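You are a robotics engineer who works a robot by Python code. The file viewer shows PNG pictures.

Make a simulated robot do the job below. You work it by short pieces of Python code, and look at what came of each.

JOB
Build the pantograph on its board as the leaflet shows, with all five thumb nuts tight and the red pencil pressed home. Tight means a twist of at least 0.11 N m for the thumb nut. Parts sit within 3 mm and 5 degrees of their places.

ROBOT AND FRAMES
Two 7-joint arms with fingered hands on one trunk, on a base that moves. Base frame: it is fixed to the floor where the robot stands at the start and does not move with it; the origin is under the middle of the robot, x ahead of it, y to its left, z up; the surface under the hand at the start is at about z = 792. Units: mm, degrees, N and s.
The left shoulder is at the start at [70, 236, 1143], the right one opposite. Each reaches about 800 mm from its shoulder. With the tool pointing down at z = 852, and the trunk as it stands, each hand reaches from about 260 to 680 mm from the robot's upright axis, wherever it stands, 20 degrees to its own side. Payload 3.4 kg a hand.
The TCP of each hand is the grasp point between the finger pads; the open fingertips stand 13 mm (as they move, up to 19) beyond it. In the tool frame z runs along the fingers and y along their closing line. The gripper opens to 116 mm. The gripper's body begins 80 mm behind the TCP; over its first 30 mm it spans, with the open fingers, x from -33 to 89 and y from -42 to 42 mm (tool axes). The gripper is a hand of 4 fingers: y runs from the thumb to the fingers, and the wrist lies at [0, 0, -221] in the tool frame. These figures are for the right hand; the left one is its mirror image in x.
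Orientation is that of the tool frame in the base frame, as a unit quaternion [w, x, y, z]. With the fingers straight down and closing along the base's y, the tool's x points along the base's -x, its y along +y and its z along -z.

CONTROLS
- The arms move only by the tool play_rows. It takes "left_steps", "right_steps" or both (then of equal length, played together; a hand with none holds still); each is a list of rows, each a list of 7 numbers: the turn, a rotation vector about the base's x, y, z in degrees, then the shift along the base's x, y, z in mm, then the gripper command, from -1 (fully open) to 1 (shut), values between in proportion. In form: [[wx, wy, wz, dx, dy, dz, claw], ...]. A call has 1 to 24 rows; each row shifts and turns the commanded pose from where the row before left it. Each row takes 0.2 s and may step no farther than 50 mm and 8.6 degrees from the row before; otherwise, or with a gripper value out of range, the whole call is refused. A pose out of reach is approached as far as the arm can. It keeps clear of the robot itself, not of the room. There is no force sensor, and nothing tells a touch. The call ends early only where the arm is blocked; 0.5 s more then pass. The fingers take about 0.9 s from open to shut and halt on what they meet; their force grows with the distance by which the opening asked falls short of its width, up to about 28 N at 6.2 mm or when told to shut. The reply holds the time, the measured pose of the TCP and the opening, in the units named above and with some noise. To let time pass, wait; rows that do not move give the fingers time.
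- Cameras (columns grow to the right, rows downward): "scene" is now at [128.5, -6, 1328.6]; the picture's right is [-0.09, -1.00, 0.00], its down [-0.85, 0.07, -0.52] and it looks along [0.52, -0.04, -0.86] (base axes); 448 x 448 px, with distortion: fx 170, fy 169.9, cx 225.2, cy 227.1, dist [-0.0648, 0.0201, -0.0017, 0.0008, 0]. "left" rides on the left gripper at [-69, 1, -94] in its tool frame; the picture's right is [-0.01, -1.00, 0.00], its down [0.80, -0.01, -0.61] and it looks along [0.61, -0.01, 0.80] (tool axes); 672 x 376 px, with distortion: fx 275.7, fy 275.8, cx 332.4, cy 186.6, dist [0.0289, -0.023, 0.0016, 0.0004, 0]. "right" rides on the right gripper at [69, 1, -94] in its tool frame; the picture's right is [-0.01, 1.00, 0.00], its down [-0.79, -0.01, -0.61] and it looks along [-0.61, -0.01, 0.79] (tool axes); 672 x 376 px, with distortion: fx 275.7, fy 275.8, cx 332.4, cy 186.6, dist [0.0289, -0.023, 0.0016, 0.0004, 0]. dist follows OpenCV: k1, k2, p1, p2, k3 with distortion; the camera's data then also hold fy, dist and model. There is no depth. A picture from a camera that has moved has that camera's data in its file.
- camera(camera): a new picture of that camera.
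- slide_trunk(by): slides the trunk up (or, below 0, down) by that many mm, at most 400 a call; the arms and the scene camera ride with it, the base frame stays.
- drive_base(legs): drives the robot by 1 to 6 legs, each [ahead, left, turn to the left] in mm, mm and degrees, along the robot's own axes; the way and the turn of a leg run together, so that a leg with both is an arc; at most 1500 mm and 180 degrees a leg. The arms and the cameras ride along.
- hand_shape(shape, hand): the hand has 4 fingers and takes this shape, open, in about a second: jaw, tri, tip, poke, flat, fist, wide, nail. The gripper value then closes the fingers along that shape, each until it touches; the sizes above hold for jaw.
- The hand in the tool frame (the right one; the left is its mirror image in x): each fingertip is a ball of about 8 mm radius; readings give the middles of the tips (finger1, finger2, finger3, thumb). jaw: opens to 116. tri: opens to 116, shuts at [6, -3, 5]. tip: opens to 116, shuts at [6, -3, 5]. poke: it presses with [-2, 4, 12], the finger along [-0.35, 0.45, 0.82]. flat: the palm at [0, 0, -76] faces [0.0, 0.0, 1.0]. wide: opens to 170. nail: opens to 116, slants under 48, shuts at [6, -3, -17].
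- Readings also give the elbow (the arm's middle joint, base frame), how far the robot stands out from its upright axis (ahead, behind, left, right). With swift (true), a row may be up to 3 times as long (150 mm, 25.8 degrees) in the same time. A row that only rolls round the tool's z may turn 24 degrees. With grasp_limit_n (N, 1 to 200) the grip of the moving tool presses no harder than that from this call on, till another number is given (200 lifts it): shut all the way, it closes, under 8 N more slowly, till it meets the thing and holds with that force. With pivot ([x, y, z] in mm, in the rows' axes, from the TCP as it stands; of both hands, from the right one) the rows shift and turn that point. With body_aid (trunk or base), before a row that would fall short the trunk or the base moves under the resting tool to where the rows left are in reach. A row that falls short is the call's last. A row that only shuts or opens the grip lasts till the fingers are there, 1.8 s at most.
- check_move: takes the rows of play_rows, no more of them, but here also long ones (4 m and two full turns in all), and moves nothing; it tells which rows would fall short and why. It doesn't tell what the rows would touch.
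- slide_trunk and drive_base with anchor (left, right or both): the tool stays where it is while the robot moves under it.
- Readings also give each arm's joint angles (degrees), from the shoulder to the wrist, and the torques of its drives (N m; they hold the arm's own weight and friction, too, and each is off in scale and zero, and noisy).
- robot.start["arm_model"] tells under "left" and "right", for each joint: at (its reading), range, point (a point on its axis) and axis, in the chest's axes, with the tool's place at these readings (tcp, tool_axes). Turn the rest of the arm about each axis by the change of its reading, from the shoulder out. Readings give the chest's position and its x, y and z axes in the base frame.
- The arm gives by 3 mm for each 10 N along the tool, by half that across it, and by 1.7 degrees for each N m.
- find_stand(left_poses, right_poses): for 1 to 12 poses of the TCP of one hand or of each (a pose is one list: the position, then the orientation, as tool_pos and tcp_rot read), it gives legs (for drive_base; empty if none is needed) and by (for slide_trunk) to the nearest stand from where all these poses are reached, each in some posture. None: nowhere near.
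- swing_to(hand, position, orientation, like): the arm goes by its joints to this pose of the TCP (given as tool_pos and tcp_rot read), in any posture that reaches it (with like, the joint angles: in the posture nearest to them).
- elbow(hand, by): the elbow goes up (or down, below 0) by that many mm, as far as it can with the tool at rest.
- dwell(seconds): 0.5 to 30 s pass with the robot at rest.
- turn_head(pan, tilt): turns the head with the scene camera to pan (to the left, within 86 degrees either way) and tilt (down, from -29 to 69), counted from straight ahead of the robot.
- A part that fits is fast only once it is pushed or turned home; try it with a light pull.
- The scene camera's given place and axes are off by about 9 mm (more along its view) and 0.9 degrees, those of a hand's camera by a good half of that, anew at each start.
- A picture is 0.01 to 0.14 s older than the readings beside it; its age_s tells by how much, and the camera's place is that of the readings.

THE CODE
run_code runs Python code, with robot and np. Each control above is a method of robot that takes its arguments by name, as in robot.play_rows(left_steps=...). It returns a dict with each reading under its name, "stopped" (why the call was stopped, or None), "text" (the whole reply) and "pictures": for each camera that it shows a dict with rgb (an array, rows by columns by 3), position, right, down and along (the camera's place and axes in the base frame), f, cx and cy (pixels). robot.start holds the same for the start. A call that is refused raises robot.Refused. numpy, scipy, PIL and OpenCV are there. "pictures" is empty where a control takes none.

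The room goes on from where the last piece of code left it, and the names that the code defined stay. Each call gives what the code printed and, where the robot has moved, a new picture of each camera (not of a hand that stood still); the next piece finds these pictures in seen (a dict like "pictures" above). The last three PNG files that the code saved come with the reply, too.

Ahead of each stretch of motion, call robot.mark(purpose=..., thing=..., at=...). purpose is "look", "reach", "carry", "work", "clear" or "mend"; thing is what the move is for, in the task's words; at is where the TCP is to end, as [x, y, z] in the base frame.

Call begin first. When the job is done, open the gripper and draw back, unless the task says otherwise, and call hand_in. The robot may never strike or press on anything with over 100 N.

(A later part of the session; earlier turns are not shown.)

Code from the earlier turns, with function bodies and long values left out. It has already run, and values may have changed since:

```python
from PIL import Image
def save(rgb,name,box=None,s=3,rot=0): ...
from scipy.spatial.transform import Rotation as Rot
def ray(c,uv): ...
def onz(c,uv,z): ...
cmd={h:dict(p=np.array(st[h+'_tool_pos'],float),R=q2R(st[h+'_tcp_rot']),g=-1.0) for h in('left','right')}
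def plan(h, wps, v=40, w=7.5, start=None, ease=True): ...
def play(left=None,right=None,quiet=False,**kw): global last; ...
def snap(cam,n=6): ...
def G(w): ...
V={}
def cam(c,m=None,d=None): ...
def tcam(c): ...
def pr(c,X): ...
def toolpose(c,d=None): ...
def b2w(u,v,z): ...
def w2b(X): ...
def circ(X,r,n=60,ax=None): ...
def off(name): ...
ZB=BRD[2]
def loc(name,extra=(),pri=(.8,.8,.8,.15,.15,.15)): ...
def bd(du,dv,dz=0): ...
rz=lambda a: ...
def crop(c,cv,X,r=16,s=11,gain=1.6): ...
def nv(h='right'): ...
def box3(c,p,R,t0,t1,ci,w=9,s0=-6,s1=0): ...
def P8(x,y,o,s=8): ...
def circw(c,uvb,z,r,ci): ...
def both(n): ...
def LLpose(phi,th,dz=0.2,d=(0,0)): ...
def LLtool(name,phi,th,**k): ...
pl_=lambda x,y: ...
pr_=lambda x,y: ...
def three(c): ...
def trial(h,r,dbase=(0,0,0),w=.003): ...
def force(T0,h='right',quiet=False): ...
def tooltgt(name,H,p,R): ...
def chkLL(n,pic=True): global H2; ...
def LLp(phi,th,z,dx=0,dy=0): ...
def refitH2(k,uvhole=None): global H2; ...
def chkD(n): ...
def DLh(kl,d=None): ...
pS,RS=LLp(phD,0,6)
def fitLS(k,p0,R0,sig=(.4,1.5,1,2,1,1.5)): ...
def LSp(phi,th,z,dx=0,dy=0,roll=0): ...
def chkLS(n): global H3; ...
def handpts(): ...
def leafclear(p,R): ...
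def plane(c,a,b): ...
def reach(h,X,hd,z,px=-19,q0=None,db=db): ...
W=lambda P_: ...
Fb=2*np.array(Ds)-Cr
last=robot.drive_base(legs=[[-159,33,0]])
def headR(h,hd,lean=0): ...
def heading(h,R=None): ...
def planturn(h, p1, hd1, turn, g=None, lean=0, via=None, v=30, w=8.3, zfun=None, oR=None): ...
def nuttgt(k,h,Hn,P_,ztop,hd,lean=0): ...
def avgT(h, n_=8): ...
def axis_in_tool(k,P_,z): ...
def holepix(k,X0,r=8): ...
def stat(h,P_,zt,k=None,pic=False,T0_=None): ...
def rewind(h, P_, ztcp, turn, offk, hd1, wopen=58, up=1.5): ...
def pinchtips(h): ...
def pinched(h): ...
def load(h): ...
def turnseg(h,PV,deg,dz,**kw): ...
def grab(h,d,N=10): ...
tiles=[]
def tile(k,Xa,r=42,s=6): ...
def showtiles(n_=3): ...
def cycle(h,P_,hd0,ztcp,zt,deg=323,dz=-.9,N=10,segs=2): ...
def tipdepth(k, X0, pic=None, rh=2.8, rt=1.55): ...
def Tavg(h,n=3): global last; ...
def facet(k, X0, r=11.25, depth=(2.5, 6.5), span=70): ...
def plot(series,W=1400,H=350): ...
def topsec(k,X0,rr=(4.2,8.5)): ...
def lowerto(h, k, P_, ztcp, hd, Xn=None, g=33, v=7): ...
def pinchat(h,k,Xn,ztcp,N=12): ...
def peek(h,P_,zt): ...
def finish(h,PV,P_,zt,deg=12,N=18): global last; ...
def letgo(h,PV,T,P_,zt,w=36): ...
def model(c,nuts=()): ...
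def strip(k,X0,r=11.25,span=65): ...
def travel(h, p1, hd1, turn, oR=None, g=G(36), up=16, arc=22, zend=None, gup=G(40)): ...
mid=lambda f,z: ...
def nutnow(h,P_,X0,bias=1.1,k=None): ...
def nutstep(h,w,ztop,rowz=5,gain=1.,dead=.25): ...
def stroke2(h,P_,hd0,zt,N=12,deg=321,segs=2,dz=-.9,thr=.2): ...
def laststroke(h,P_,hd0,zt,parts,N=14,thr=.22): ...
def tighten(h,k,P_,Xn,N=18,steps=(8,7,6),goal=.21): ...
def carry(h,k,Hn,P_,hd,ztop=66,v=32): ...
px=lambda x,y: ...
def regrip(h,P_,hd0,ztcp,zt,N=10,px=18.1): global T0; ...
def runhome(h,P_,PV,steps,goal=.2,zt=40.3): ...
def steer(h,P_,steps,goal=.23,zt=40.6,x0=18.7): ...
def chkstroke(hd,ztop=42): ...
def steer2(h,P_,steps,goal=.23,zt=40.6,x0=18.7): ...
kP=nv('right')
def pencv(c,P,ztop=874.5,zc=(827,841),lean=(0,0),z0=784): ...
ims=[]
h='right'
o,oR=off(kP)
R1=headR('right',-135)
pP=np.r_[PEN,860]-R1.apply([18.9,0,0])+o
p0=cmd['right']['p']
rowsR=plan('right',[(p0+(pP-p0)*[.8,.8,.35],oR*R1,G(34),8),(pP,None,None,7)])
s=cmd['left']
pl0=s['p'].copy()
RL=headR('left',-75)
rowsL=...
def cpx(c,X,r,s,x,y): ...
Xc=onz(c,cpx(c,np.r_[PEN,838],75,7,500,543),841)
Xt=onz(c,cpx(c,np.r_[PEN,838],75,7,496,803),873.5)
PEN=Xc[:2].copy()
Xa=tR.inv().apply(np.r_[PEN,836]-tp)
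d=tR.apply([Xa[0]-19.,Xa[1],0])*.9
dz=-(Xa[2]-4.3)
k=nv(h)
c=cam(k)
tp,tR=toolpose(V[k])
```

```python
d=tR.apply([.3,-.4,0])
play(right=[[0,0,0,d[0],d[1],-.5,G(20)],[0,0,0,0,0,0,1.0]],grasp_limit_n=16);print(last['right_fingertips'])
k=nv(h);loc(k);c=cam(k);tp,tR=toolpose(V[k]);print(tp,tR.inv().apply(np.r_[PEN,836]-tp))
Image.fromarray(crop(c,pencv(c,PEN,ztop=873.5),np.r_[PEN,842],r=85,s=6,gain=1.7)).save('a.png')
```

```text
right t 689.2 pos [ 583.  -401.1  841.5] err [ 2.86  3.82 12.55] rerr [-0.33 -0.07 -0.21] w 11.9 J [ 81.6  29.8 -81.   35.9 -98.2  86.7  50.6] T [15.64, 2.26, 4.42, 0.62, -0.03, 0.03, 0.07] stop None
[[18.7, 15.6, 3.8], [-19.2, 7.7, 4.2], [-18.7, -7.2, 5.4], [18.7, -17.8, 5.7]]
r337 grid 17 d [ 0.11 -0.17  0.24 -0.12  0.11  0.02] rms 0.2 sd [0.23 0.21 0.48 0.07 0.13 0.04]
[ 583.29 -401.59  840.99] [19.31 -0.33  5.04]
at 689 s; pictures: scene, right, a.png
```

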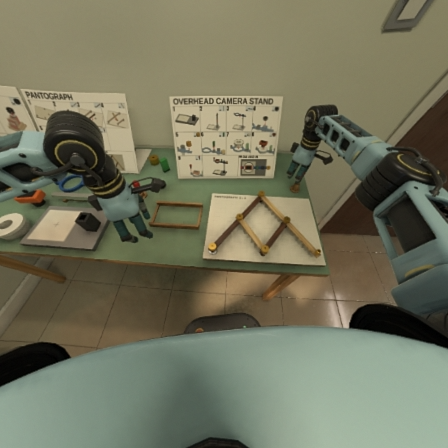

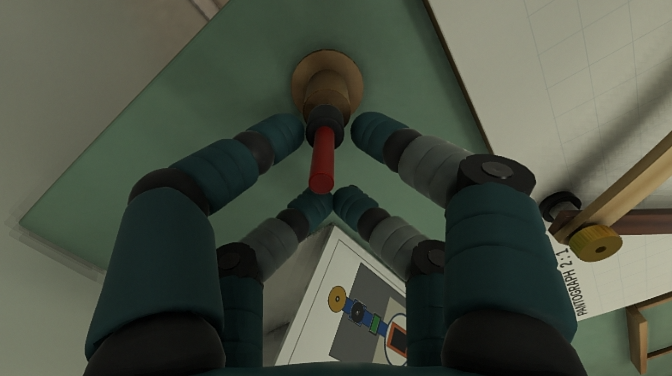

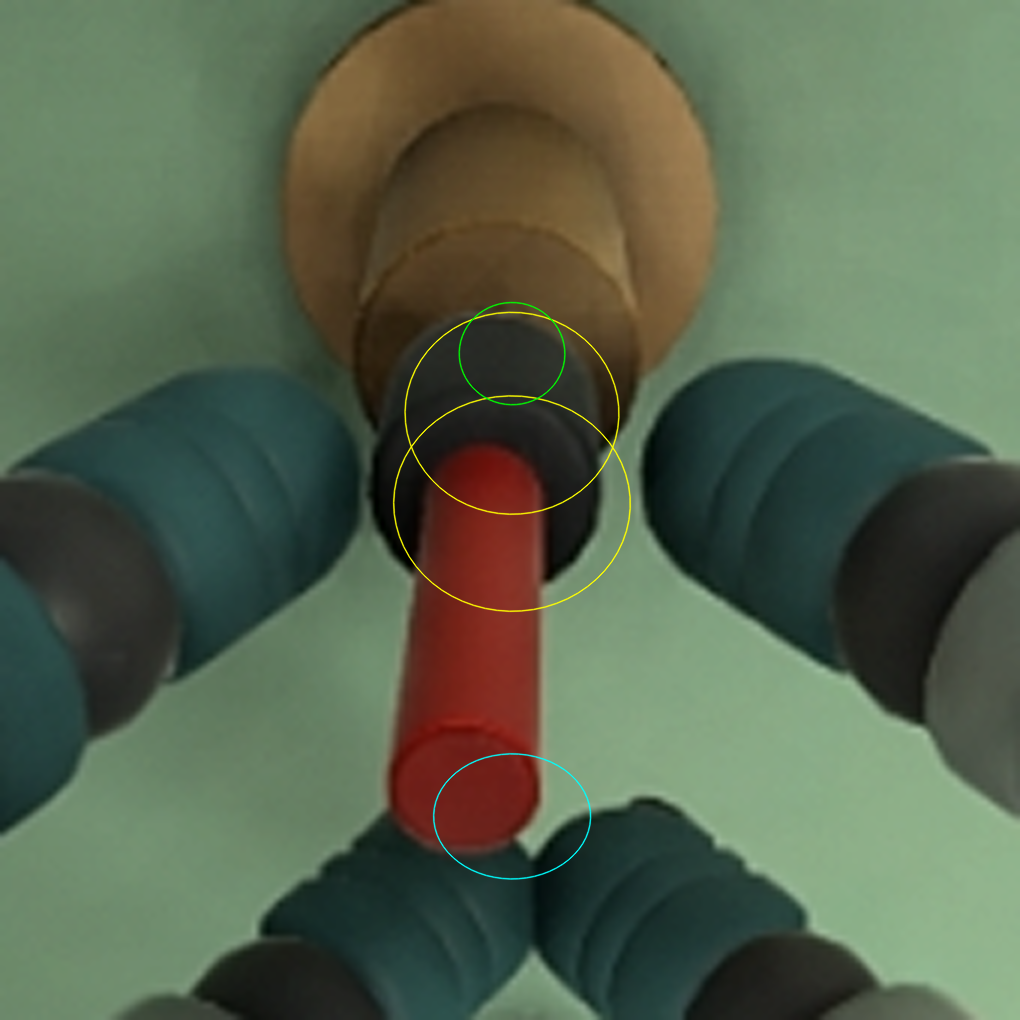

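```python
play(right=[[0,0,0,0,0,0,1.0]]*3);print(last['right_fingertips'])
k=nv(h);loc(k);c=cam(k);tp,tR=toolpose(V[k])
Image.fromarray(crop(c,pencv(c,PEN,ztop=873.5),np.r_[PEN,842],r=85,s=6,gain=1.7)).save('a.png')
```

```text
right t 690.1 pos [ 583.  -401.1  841.4] err [ 2.86  3.82 12.45] rerr [-0.33 -0.07 -0.21] w 9.3 J [ 81.6  29.8 -81.   35.9 -98.2  86.7  50.6] T [16.05, 2.1, 4.75, 0.43, -0.07, 0.07, 0.04] stop None
[[19.3, 10.3, 3.9], [-19.3, 5.1, 3.3], [-19.2, -5.3, 3.4], [18.9, -12.8, 2.6]]
r338 grid 14 d [ 0.14 -0.14  0.26 -0.12  0.11  0.03] rms 0.2 sd [0.24 0.23 0.5  0.07 0.13 0.05]
at 690 s; pictures: scene, a.png
```

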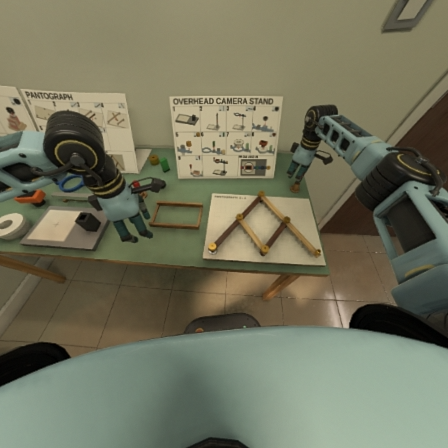

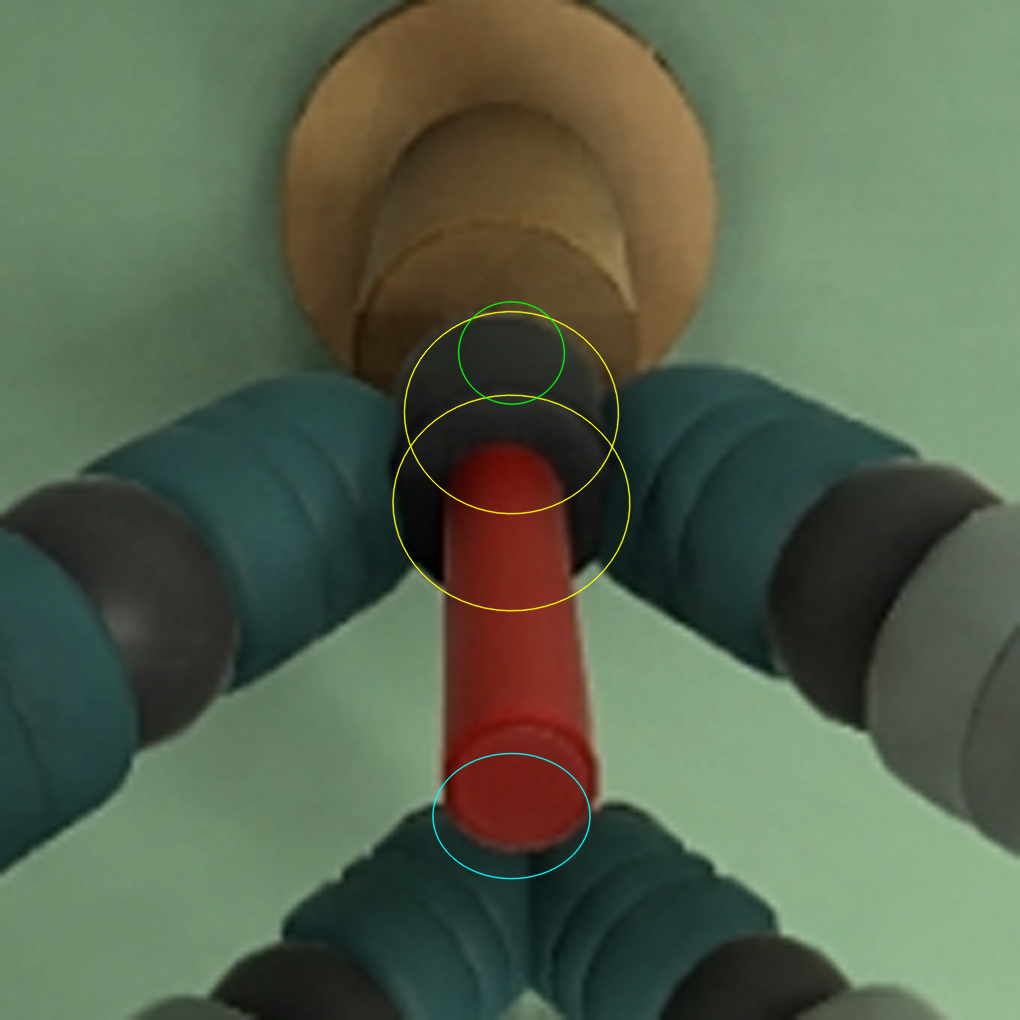

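```python
robot.mark(purpose='carry',thing='red pencil',at=[583,-401.5,895])
play(right=[[0,0,0,0,0,z_,1.0] for z_ in(3,6,9,11,12,13)]);print(last['right_fingertips'])
k=nv(h);loc(k);c=cam(k);tp,tR=toolpose(V[k]);print(tp)
Image.fromarray(crop(tcam(k),[],np.array([20,-.7,5.]),r=85,s=6,gain=1.9)).save('a.png')
```

```text
right t 691.8 pos [ 582.3 -403.8  895. ] err [ 2.16  1.12 12.05] rerr [-0.33 -0.07 -0.21] w 9.1 J [ 86.8  30.7 -80.5  37.2 -98.   92.4  51. ] T [16.12, 1.54, 4.52, 0.93, -0.02, 0.07, 0.1] stop None
[[19.3, 10.3, 3.9], [-19.3, 5.1, 3.3], [-19.2, -5.3, 3.4], [18.9, -12.8, 2.6]]
r339 grid 33 d [ 0.92  0.9  -0.01 -0.07  0.   -0.08] rms 0.21 sd [0.26 0.19 0.5  0.07 0.1  0.04]
[ 583.75 -402.79  894.59]
at 692 s; pictures: scene, right, a.png
```

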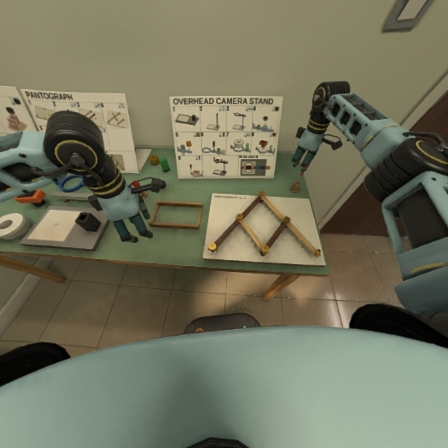

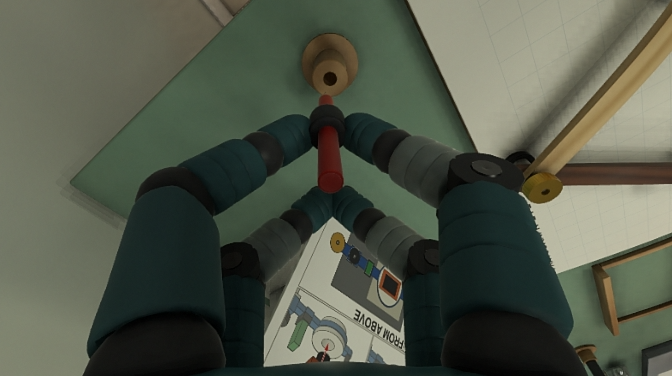

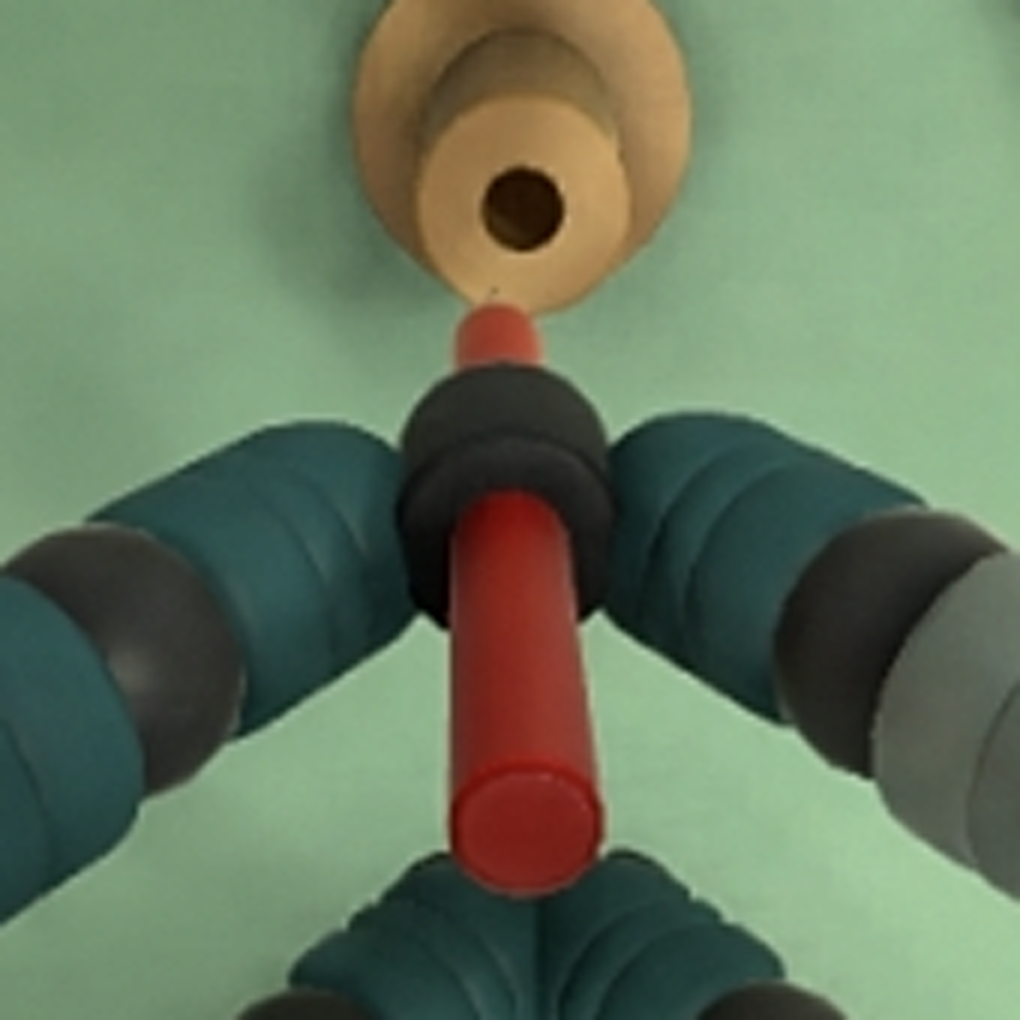

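```python
t=tcam(k);C0=np.array([20,-.7,5.])
def ont(t,uv,z):
    d=ray(t,uv);return t['position']+d*(z-t['position'][2])/d[2]
Pt=ont(t,cpx(t,C0,85,6,526.5,828),-32.5);Pc=ont(t,cpx(t,C0,85,6,506,531),0.);Pp=ont(t,cpx(t,C0,85,6,494,290),57.)
print(Pt,Pc,Pp,np.degrees(np.arctan((Pc-Pt)[:2]/32.5)),np.degrees(np.arctan((Pp-Pc)[:2]/57)))
def pentool(t,Pc,lean,L=57.):
    a=np.r_[np.tan(np.radians(lean)),1.];a/=np.linalg.norm(a);R=Rot.align_vectors([a],[[0,0,1]])[0]
    T=lambda s,r:pr(t,Pc+R.apply(circ([0,0,s],r)))
    return [(T(-32.5,3.6),1),(T(0,7.1),2),(T(14,7.1),2),(T(0,3.6),1),(T(43,3.6),1),(pr(t,Pc+a*L),4)]
ln=np.degrees(np.arctan((Pp-Pt)[:2]/89.5));Pc0=Pt+(Pp-Pt)*32.5/89.5;print(ln,Pc0)
Image.fromarray(crop(t,pentool(t,Pc0,ln),C0,r=85,s=6,gain=1.9)).save('a.png')
# sleeve from the latest views that show it
for k_ in ['l315','l312','r250','r237']:
    c=cam(k_);X=b2w(Fb[0],Fb[1],ZB+43);print(k_,pr(c,X).round())
Image.fromarray(np.hstack([crop(cam(k_),[circw(cam(k_),Fb,ZB+z_,r_,1) for z_,r_ in((43,7),(43,4),(28,7))],b2w(Fb[0],Fb[1],ZB+36),r=30,s=8,gain=1.5) for k_ in ['l315','l312','r250','r233']])).save('b.png')
```

```text
[ 21.66   0.08 -32.5 ] [21.07 -1.03  0.  ] [17.36 -2.45 57.  ] [-1.04 -1.96] [-3.72 -1.42]
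[-2.75 -1.62] [20.1  -0.84  0.  ]
l315 [[ 51. 262.]]
l312 [[ 66. 247.]]
r250 [[634. 204.]]
r237 [[ 12. 190.]]
at 692 s; pictures: a.png, b.png
```

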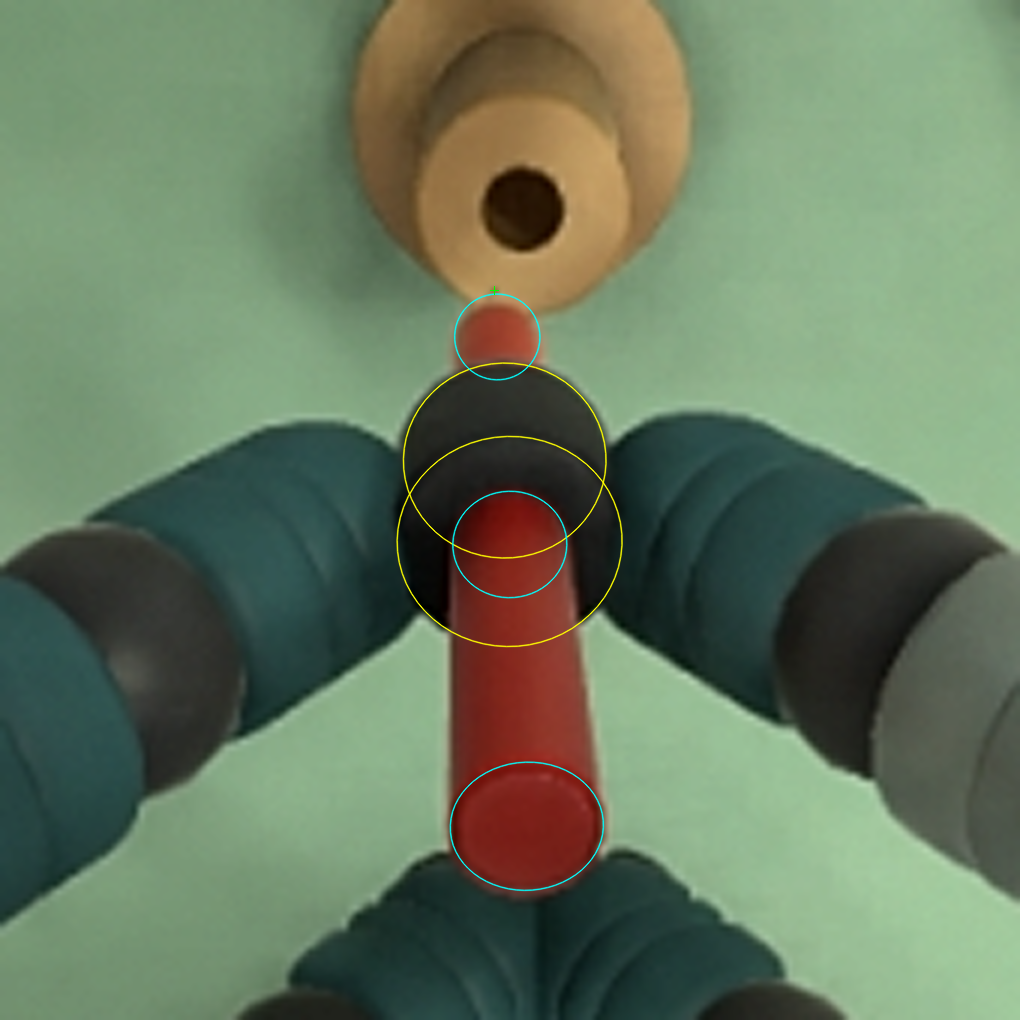

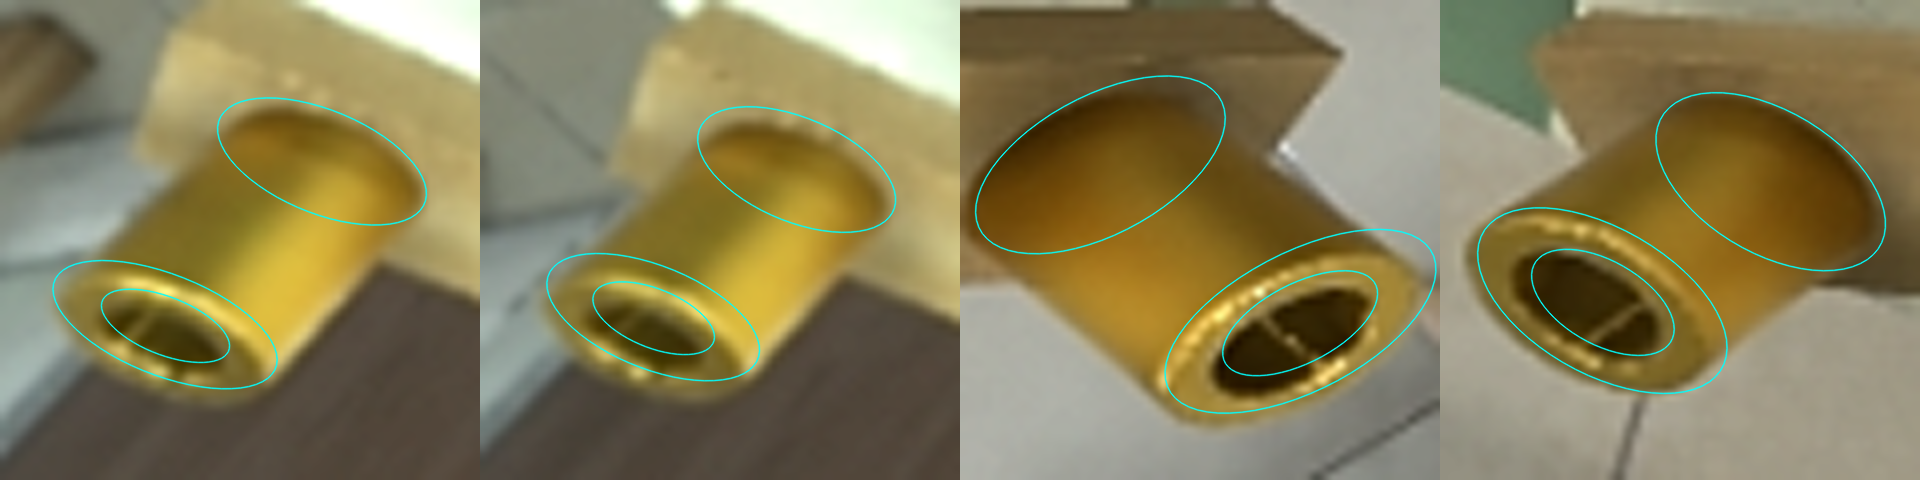

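```python
def penR(ln,hd):
    a=np.r_[np.tan(np.radians(ln)),1.];a/=np.linalg.norm(a);return headR('right',hd)*Rot.align_vectors([[0,0,1]],[a])[0],a
o,oR=off('r256');print(o,off(k)[0],oR.as_rotvec(degrees=True))
for hd in(-165,-150,180):
    R1,a=penR(ln,hd);tipT=Pc0+a*57;p1=b2w(Fb[0],Fb[1],ZB+54)-R1.apply(tipT)+o
    rows=plan(h,[(cmd[h]['p']+[-20,3,14],None,None),(p1+[25,-3,8],oR*R1,None),(p1,None,None),(p1-[0,0,60],None,None)],40,7)
    r=robot.check_move(right_steps=rows);print(hd,p1,len(rows),r['text'][:500])
print(last['chest position'])
```

```text
[ -3.76  -1.63 -10.9 ] [ -3.61  -2.13 -11.64] [0.14 0.   0.11]
-165 [ 277.97 -366.04  890.23] 11 every row is in reach
right fingertips at the last pose, as now bent (base frame): [[260.0, -359.0, 839.0], [298.0, -355.0, 837.0], [301.0, -364.0, 837.0], [266.0, -382.0, 839.0]]
-150 [ 275.76 -361.28  890.23] 11 every row is in reach
right fingertips at the last pose, as now bent (base frame): [[257.0, -359.0, 839.0], [292.0, -346.0, 837.0], [297.0, -354.0, 837.0], [269.0, -380.0, 839.0]]
180 [ 278.88 -371.21  890.23] 11 every row is in reach
right fingertips at the last pose, as now bent (base frame): [[263.0, -358.0, 839.0], [301.0, -364.0, 837.0], [301.0, -374.0, 837.0], [263.0, -382.0, 839.0]]
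[-40.3, -56.9, 1118.4]
at 692 s; pictures: scene
```

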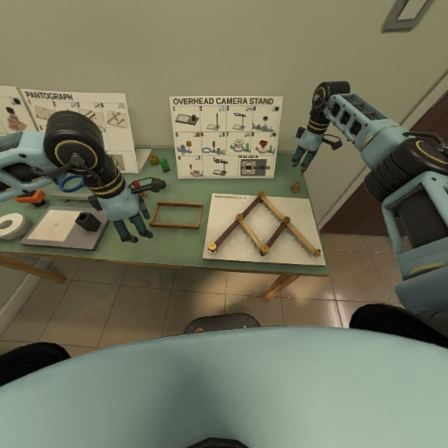

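```python
HD=-175;R1,a=penR(ln,HD);tipT=Pc0+a*57;p1=b2w(Fb[0],Fb[1],ZB+55)-R1.apply(tipT)+o
p0=cmd[h]['p'];rows=plan(h,[(p0+[-18,3,12],None,None),(p1+[40,-6,12],oR*R1,None),(p1+[10,-1,5],None,None),(p1,None,None)],34,7)
robot.mark(purpose='carry',thing='red pencil',at=[float(x) for x in p1-o])
play(right=rows);print(last['right_fingertips'])
k=nv(h);loc(k);c=cam(k);t=tcam(k)
cv=pentool(t,Pc0,ln)+[circw(c,Fb,ZB+z_,r_,3) for z_,r_ in((44,7),(44,4))]
Image.fromarray(np.hstack([crop(t,[],tipT,r=45,s=11,gain=1.5),crop(t,cv,tipT,r=45,s=11,gain=1.5)])).save('a.png')
```

```text
right t 695.2 pos [ 282.1 -368.   901.9] err [ 3.37  1.46 10.67] rerr [-0.15 -0.06 -0.29] w 9.1 J [ 75.8  89.9 -74.3 134.8 -86.1  92.1 130.3] T [5.13, 2.66, 6.56, -0.6, 0.02, 0.02, -0.02] stop None
[[18.9, 11.3, 2.9], [-19.3, 5.1, 3.3], [-19.2, -5.3, 3.4], [18.9, -12.8, 2.6]]
r340 grid 36 d [-0.39  0.7   0.09  0.04 -0.05 -0.01] rms 0.21 sd [0.19 0.14 0.27 0.05 0.07 0.03]
at 695 s; pictures: scene, right, a.png
```

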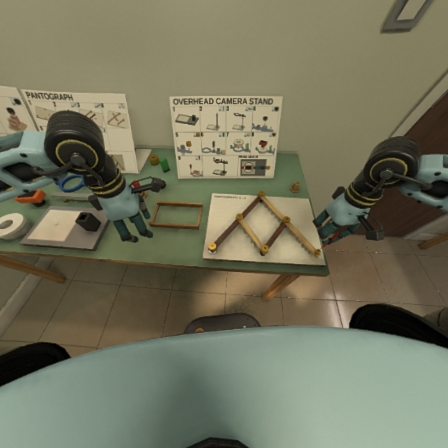

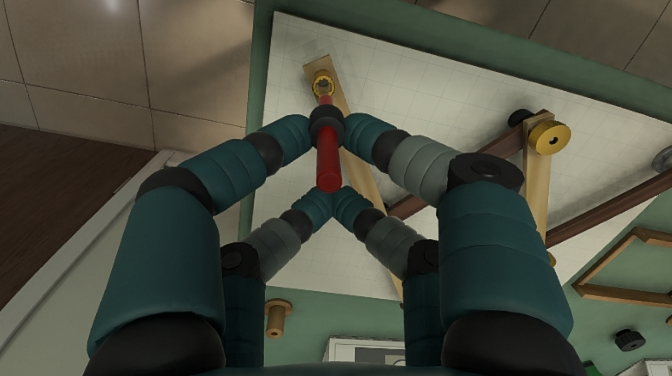

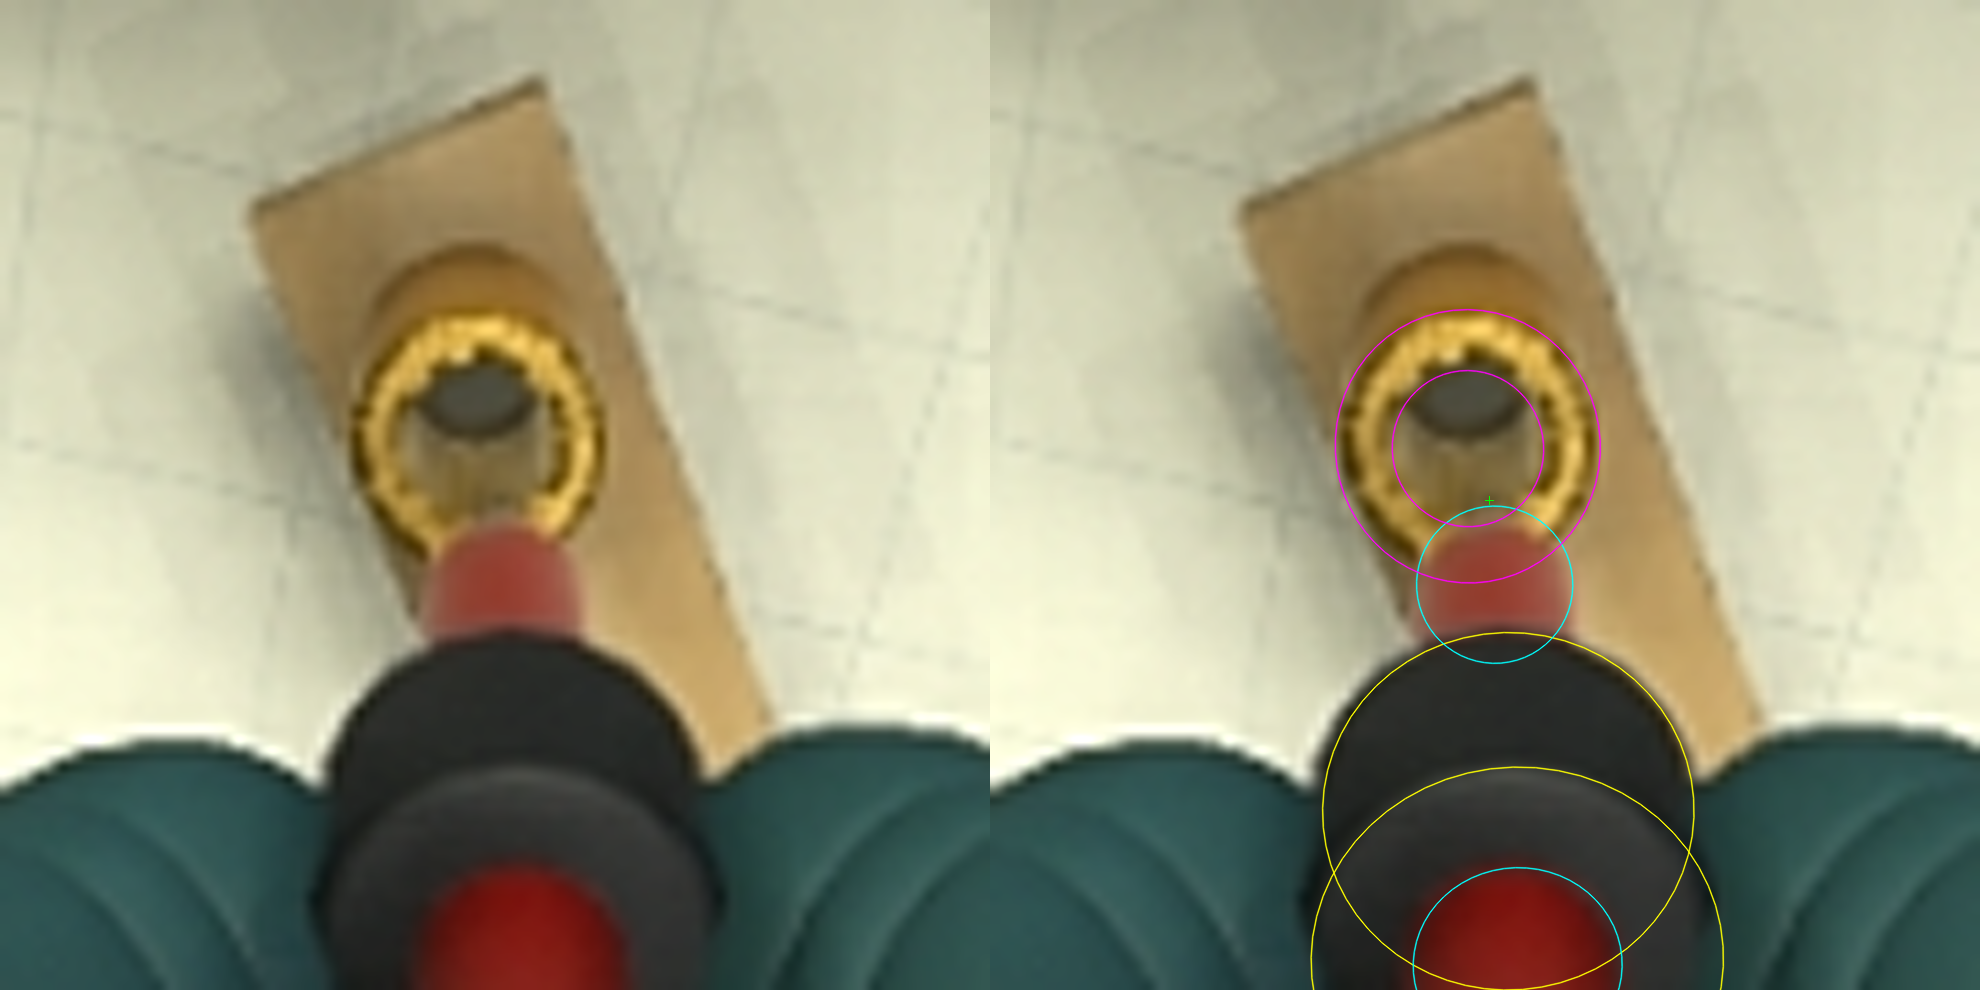

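```python
Fm=w2b(onz(c,cpx(t,tipT,45,11,478,445),ZB+44))[:2];print('sleeve',Fm-Fb)
def penstat(k,Pc0,ln):
    tp,tR=toolpose(V[k]);a=np.r_[np.tan(np.radians(ln)),1.];a/=np.linalg.norm(a);W=lambda s:w2b(tp+tR.apply(Pc0+a*s))-np.r_[Fm,ZB]
    tip,cb,top=W(57),W(14),W(-32.5);print('  ',k,'tip',tip.round(2),'collar bottom',cb.round(2),'lean',np.degrees((top-tip)[:2]/89.5).round(2),'TCP %.2f'%(tp[2]-ZB));return tip,cb
tip,cb=penstat(k,Pc0,ln)
Image.fromarray(crop(t,pentool(t,Pc0,ln),C0,r=85,s=6,gain=1.5)).save('a.png')
sc=snap('scene',10);save(sc['rgb'],'b.png',box=(295,200,365,270),s=12)
```

```text
sleeve [-0.22 -0.02]
   r340 tip [-0.41  0.87 54.82] collar bottom [-0.54  0.87 97.82] lean [-0.17  0.  ] TCP 110.94
at 695 s; pictures: a.png, b.png
```

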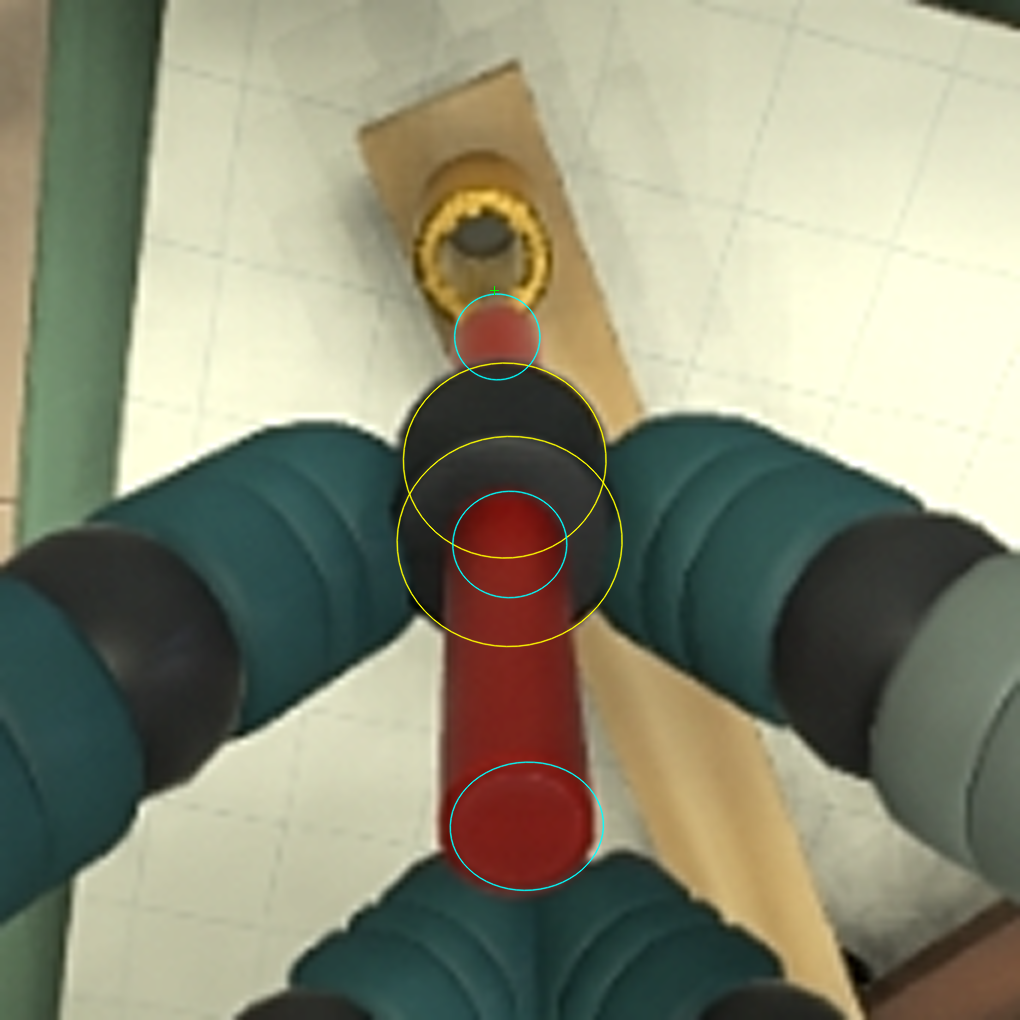

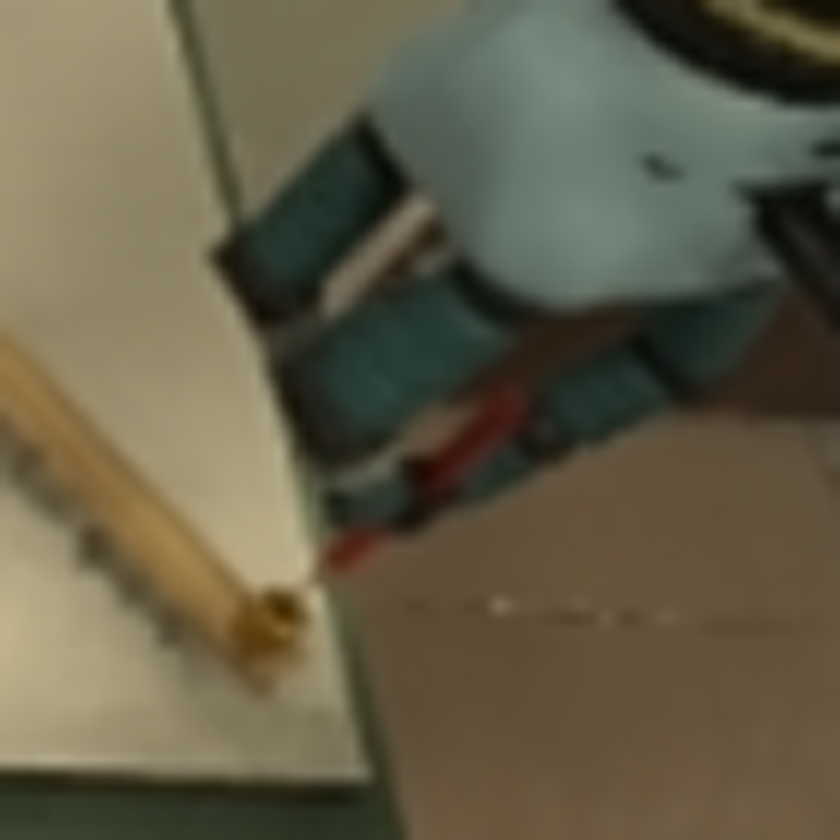

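```python
ln=np.array([-2.75,-1.15]);Pc0=np.array([20.1,-1.0,0.]);tip,cb=penstat(k,Pc0,ln)
def penview(box=45):
    global k,c,t
    k=nv(h);loc(k);c=cam(k);t=tcam(k);r=penstat(k,Pc0,ln);f=load(h);print('    F',f[:3].round(1),last['right_joint torques'],[t_ for t_ in last['right_fingertips'] if t_[0]>0])
    cv=pentool(t,Pc0,ln)+[circw(c,Fm,ZB+z_,r_,3) for z_,r_ in((44,7),(28,7))]+box3(c,b2w(Fm[0],Fm[1],ZB+28),RS,-12,60,5)
    tiles.append(crop(t,cv,np.array([19.5,-1,12.]),r=75,s=6,gain=1.4));return r
def show2():
    T=tiles[:];tiles.clear()
    while len(T)%2: T.append(np.zeros_like(T[0]))
    Image.fromarray(np.vstack([np.hstack(T[i:i+2]) for i in range(0,len(T),2)])).save('o.png')
tiles.clear();d=bd(-tip[0]*.8,-tip[1]*.8,0)
play(right=[[0,0,0,float(d[0]),float(d[1]),-6,1.],[0,0,0,0,0,-5,1.],[0,0,0,0,0,-4,1.]],quiet=True)
T0=np.array(last['right_joint torques']);tip,cb=penview()
if np.hypot(*tip[:2])<1.3:
    d=bd(-tip[0]*.6,-tip[1]*.6,0)
    play(right=[[0,0,0,float(d[0]),float(d[1]),-4,1.]]+[[0,0,0,0,0,-4,1.]]*3,quiet=True);tip,cb=penview()
show2()
```

```text
r340 tip [-0.48  1.17 54.82] collar bottom [-0.53  0.83 97.81] lean [-0.06 -0.45] TCP 110.94
r341 grid 34 d [ 0.59  0.31 -0.51  0.   -0.04 -0.07] rms 0.2 sd [0.18 0.14 0.26 0.05 0.07 0.03]
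   r341 tip [-0.3   0.44 39.78] collar bottom [-0.39  0.11 82.78] lean [-0.12 -0.44] TCP 95.92
    F [0. 0. 0.] [5.49, 2.92, 6.79, 0.4, -0.01, 0.04, 0.12] [[18.9, 11.3, 2.9], [18.9, -12.8, 2.6]]
r342 grid 35 d [ 0.68  0.14 -0.12 -0.   -0.07  0.02] rms 0.21 sd [0.15 0.12 0.22 0.04 0.07 0.03]
   r342 tip [ 0.35  0.69 23.17] collar bottom [ 0.33  0.38 66.17] lean [-0.03 -0.4 ] TCP 79.28
    F [ 5.5  5.4 -0.1] [5.56, 4.78, 6.53, 0.29, 0.0, 0.06, 0.05] [[18.9, 11.3, 2.9], [18.9, -12.8, 2.6]]
at 697 s; pictures: scene, right, o.png
```

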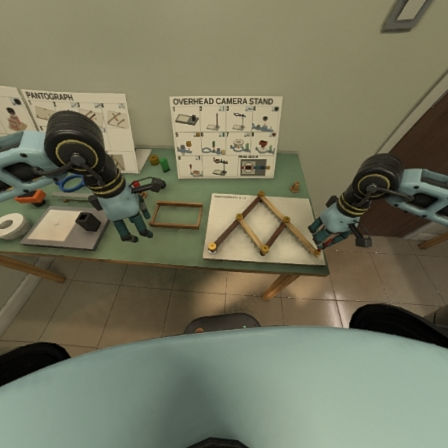

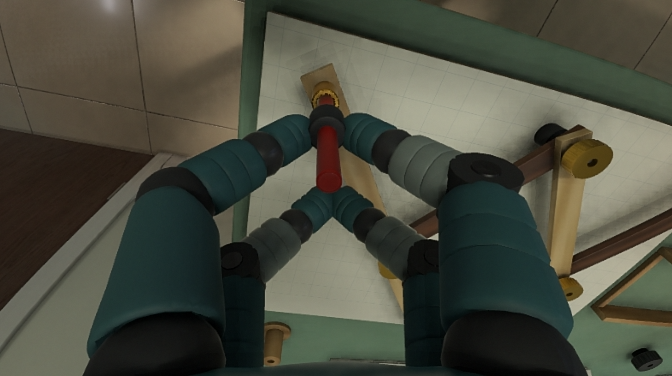

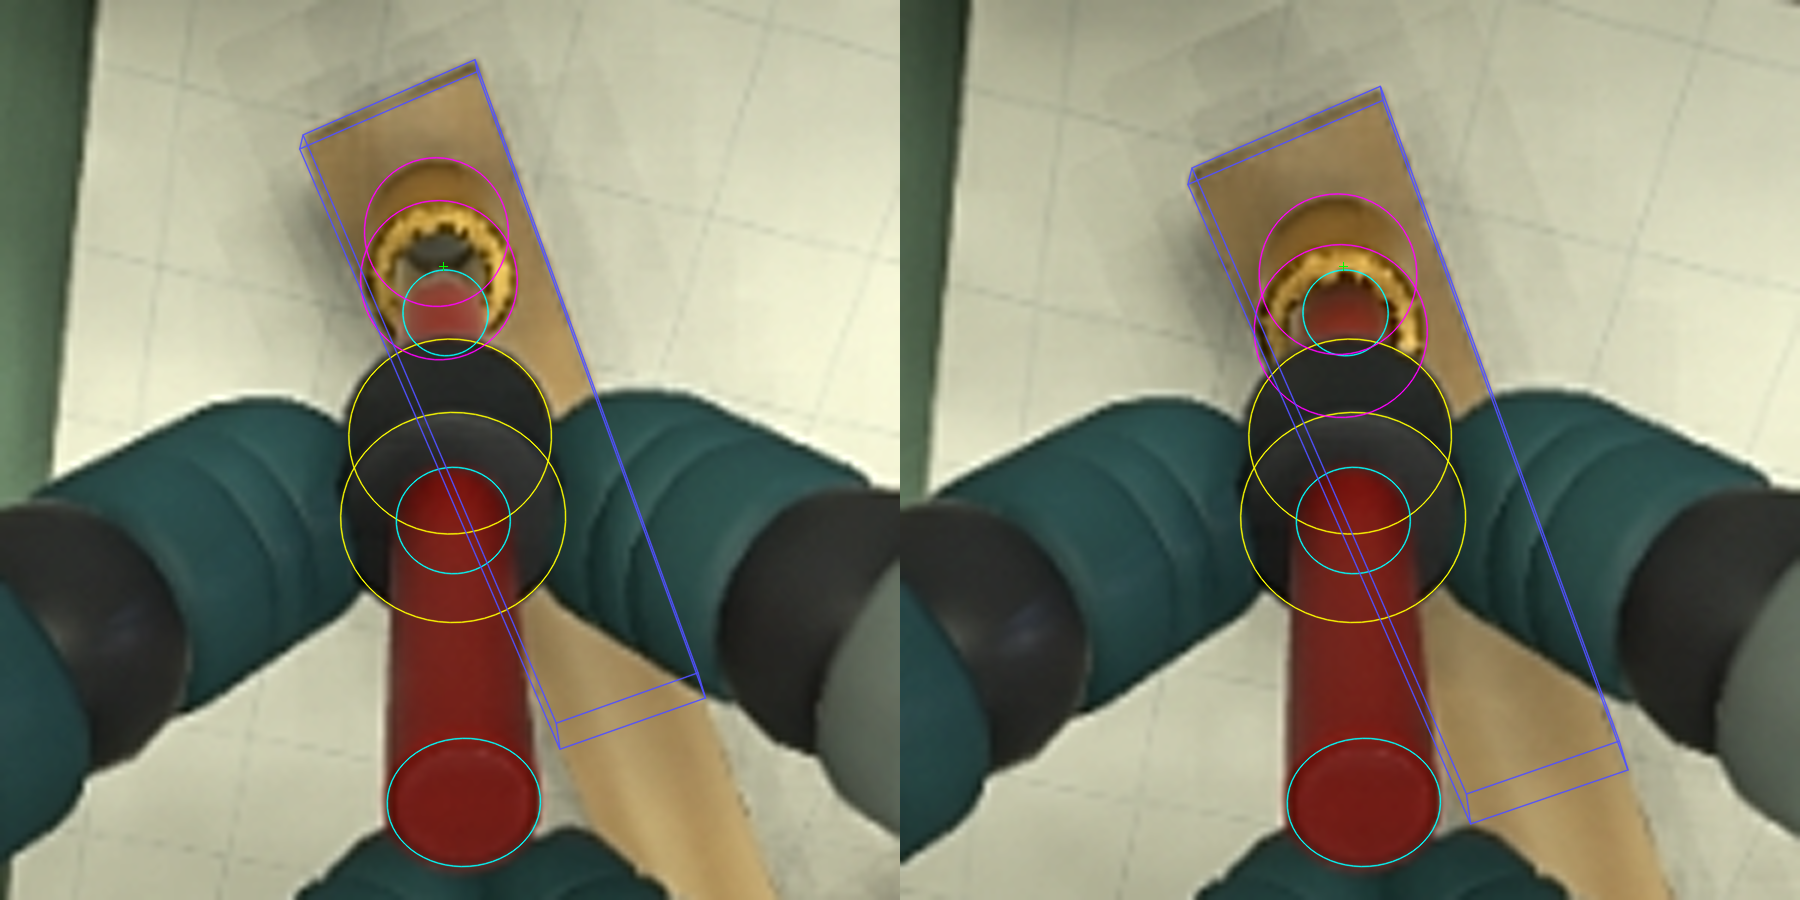

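```python
robot.mark(purpose='work',thing='red pencil',at=[282,-368,848])
T0=np.array(last['right_joint torques'])
play(right=[[0,0,0,0,0,-4.3,1.]]*3,quiet=True);tip,cb=penview()
if abs(load(h)[2])<4:
    play(right=[[0,0,0,0,0,-2.5,1.]]*2,quiet=True);tip,cb=penview()
show2()
```

```text
r343 grid 32 d [ 0.53 -0.12 -0.2   0.04 -0.13 -0.01] rms 0.2 sd [0.14 0.12 0.23 0.04 0.07 0.03]
   r343 tip [ 0.38 -0.47 10.28] collar bottom [ 0.36 -0.77 53.28] lean [-0.03 -0.4 ] TCP 66.39
    F [-0.1 -2.1  1.6] [5.19, 4.24, 6.22, 0.65, -0.05, 0.0, 0.12] [[18.9, 11.3, 2.9], [19.6, -14.1, 3.0]]
r344 grid 30 d [-0.15  0.23 -0.84  0.01 -0.12 -0.02] rms 0.18 sd [0.13 0.12 0.22 0.04 0.07 0.03]
   r344 tip [ 0.36 -0.1   5.02] collar bottom [ 0.32 -0.41 48.01] lean [-0.06 -0.41] TCP 61.13
    F [-1.6  0.5  0.8] [5.36, 4.75, 6.51, -0.16, -0.03, 0.0, 0.05] [[18.9, 10.6, 3.2], [18.2, -13.7, 3.6]]
at 699 s; pictures: scene, right, o.png
```

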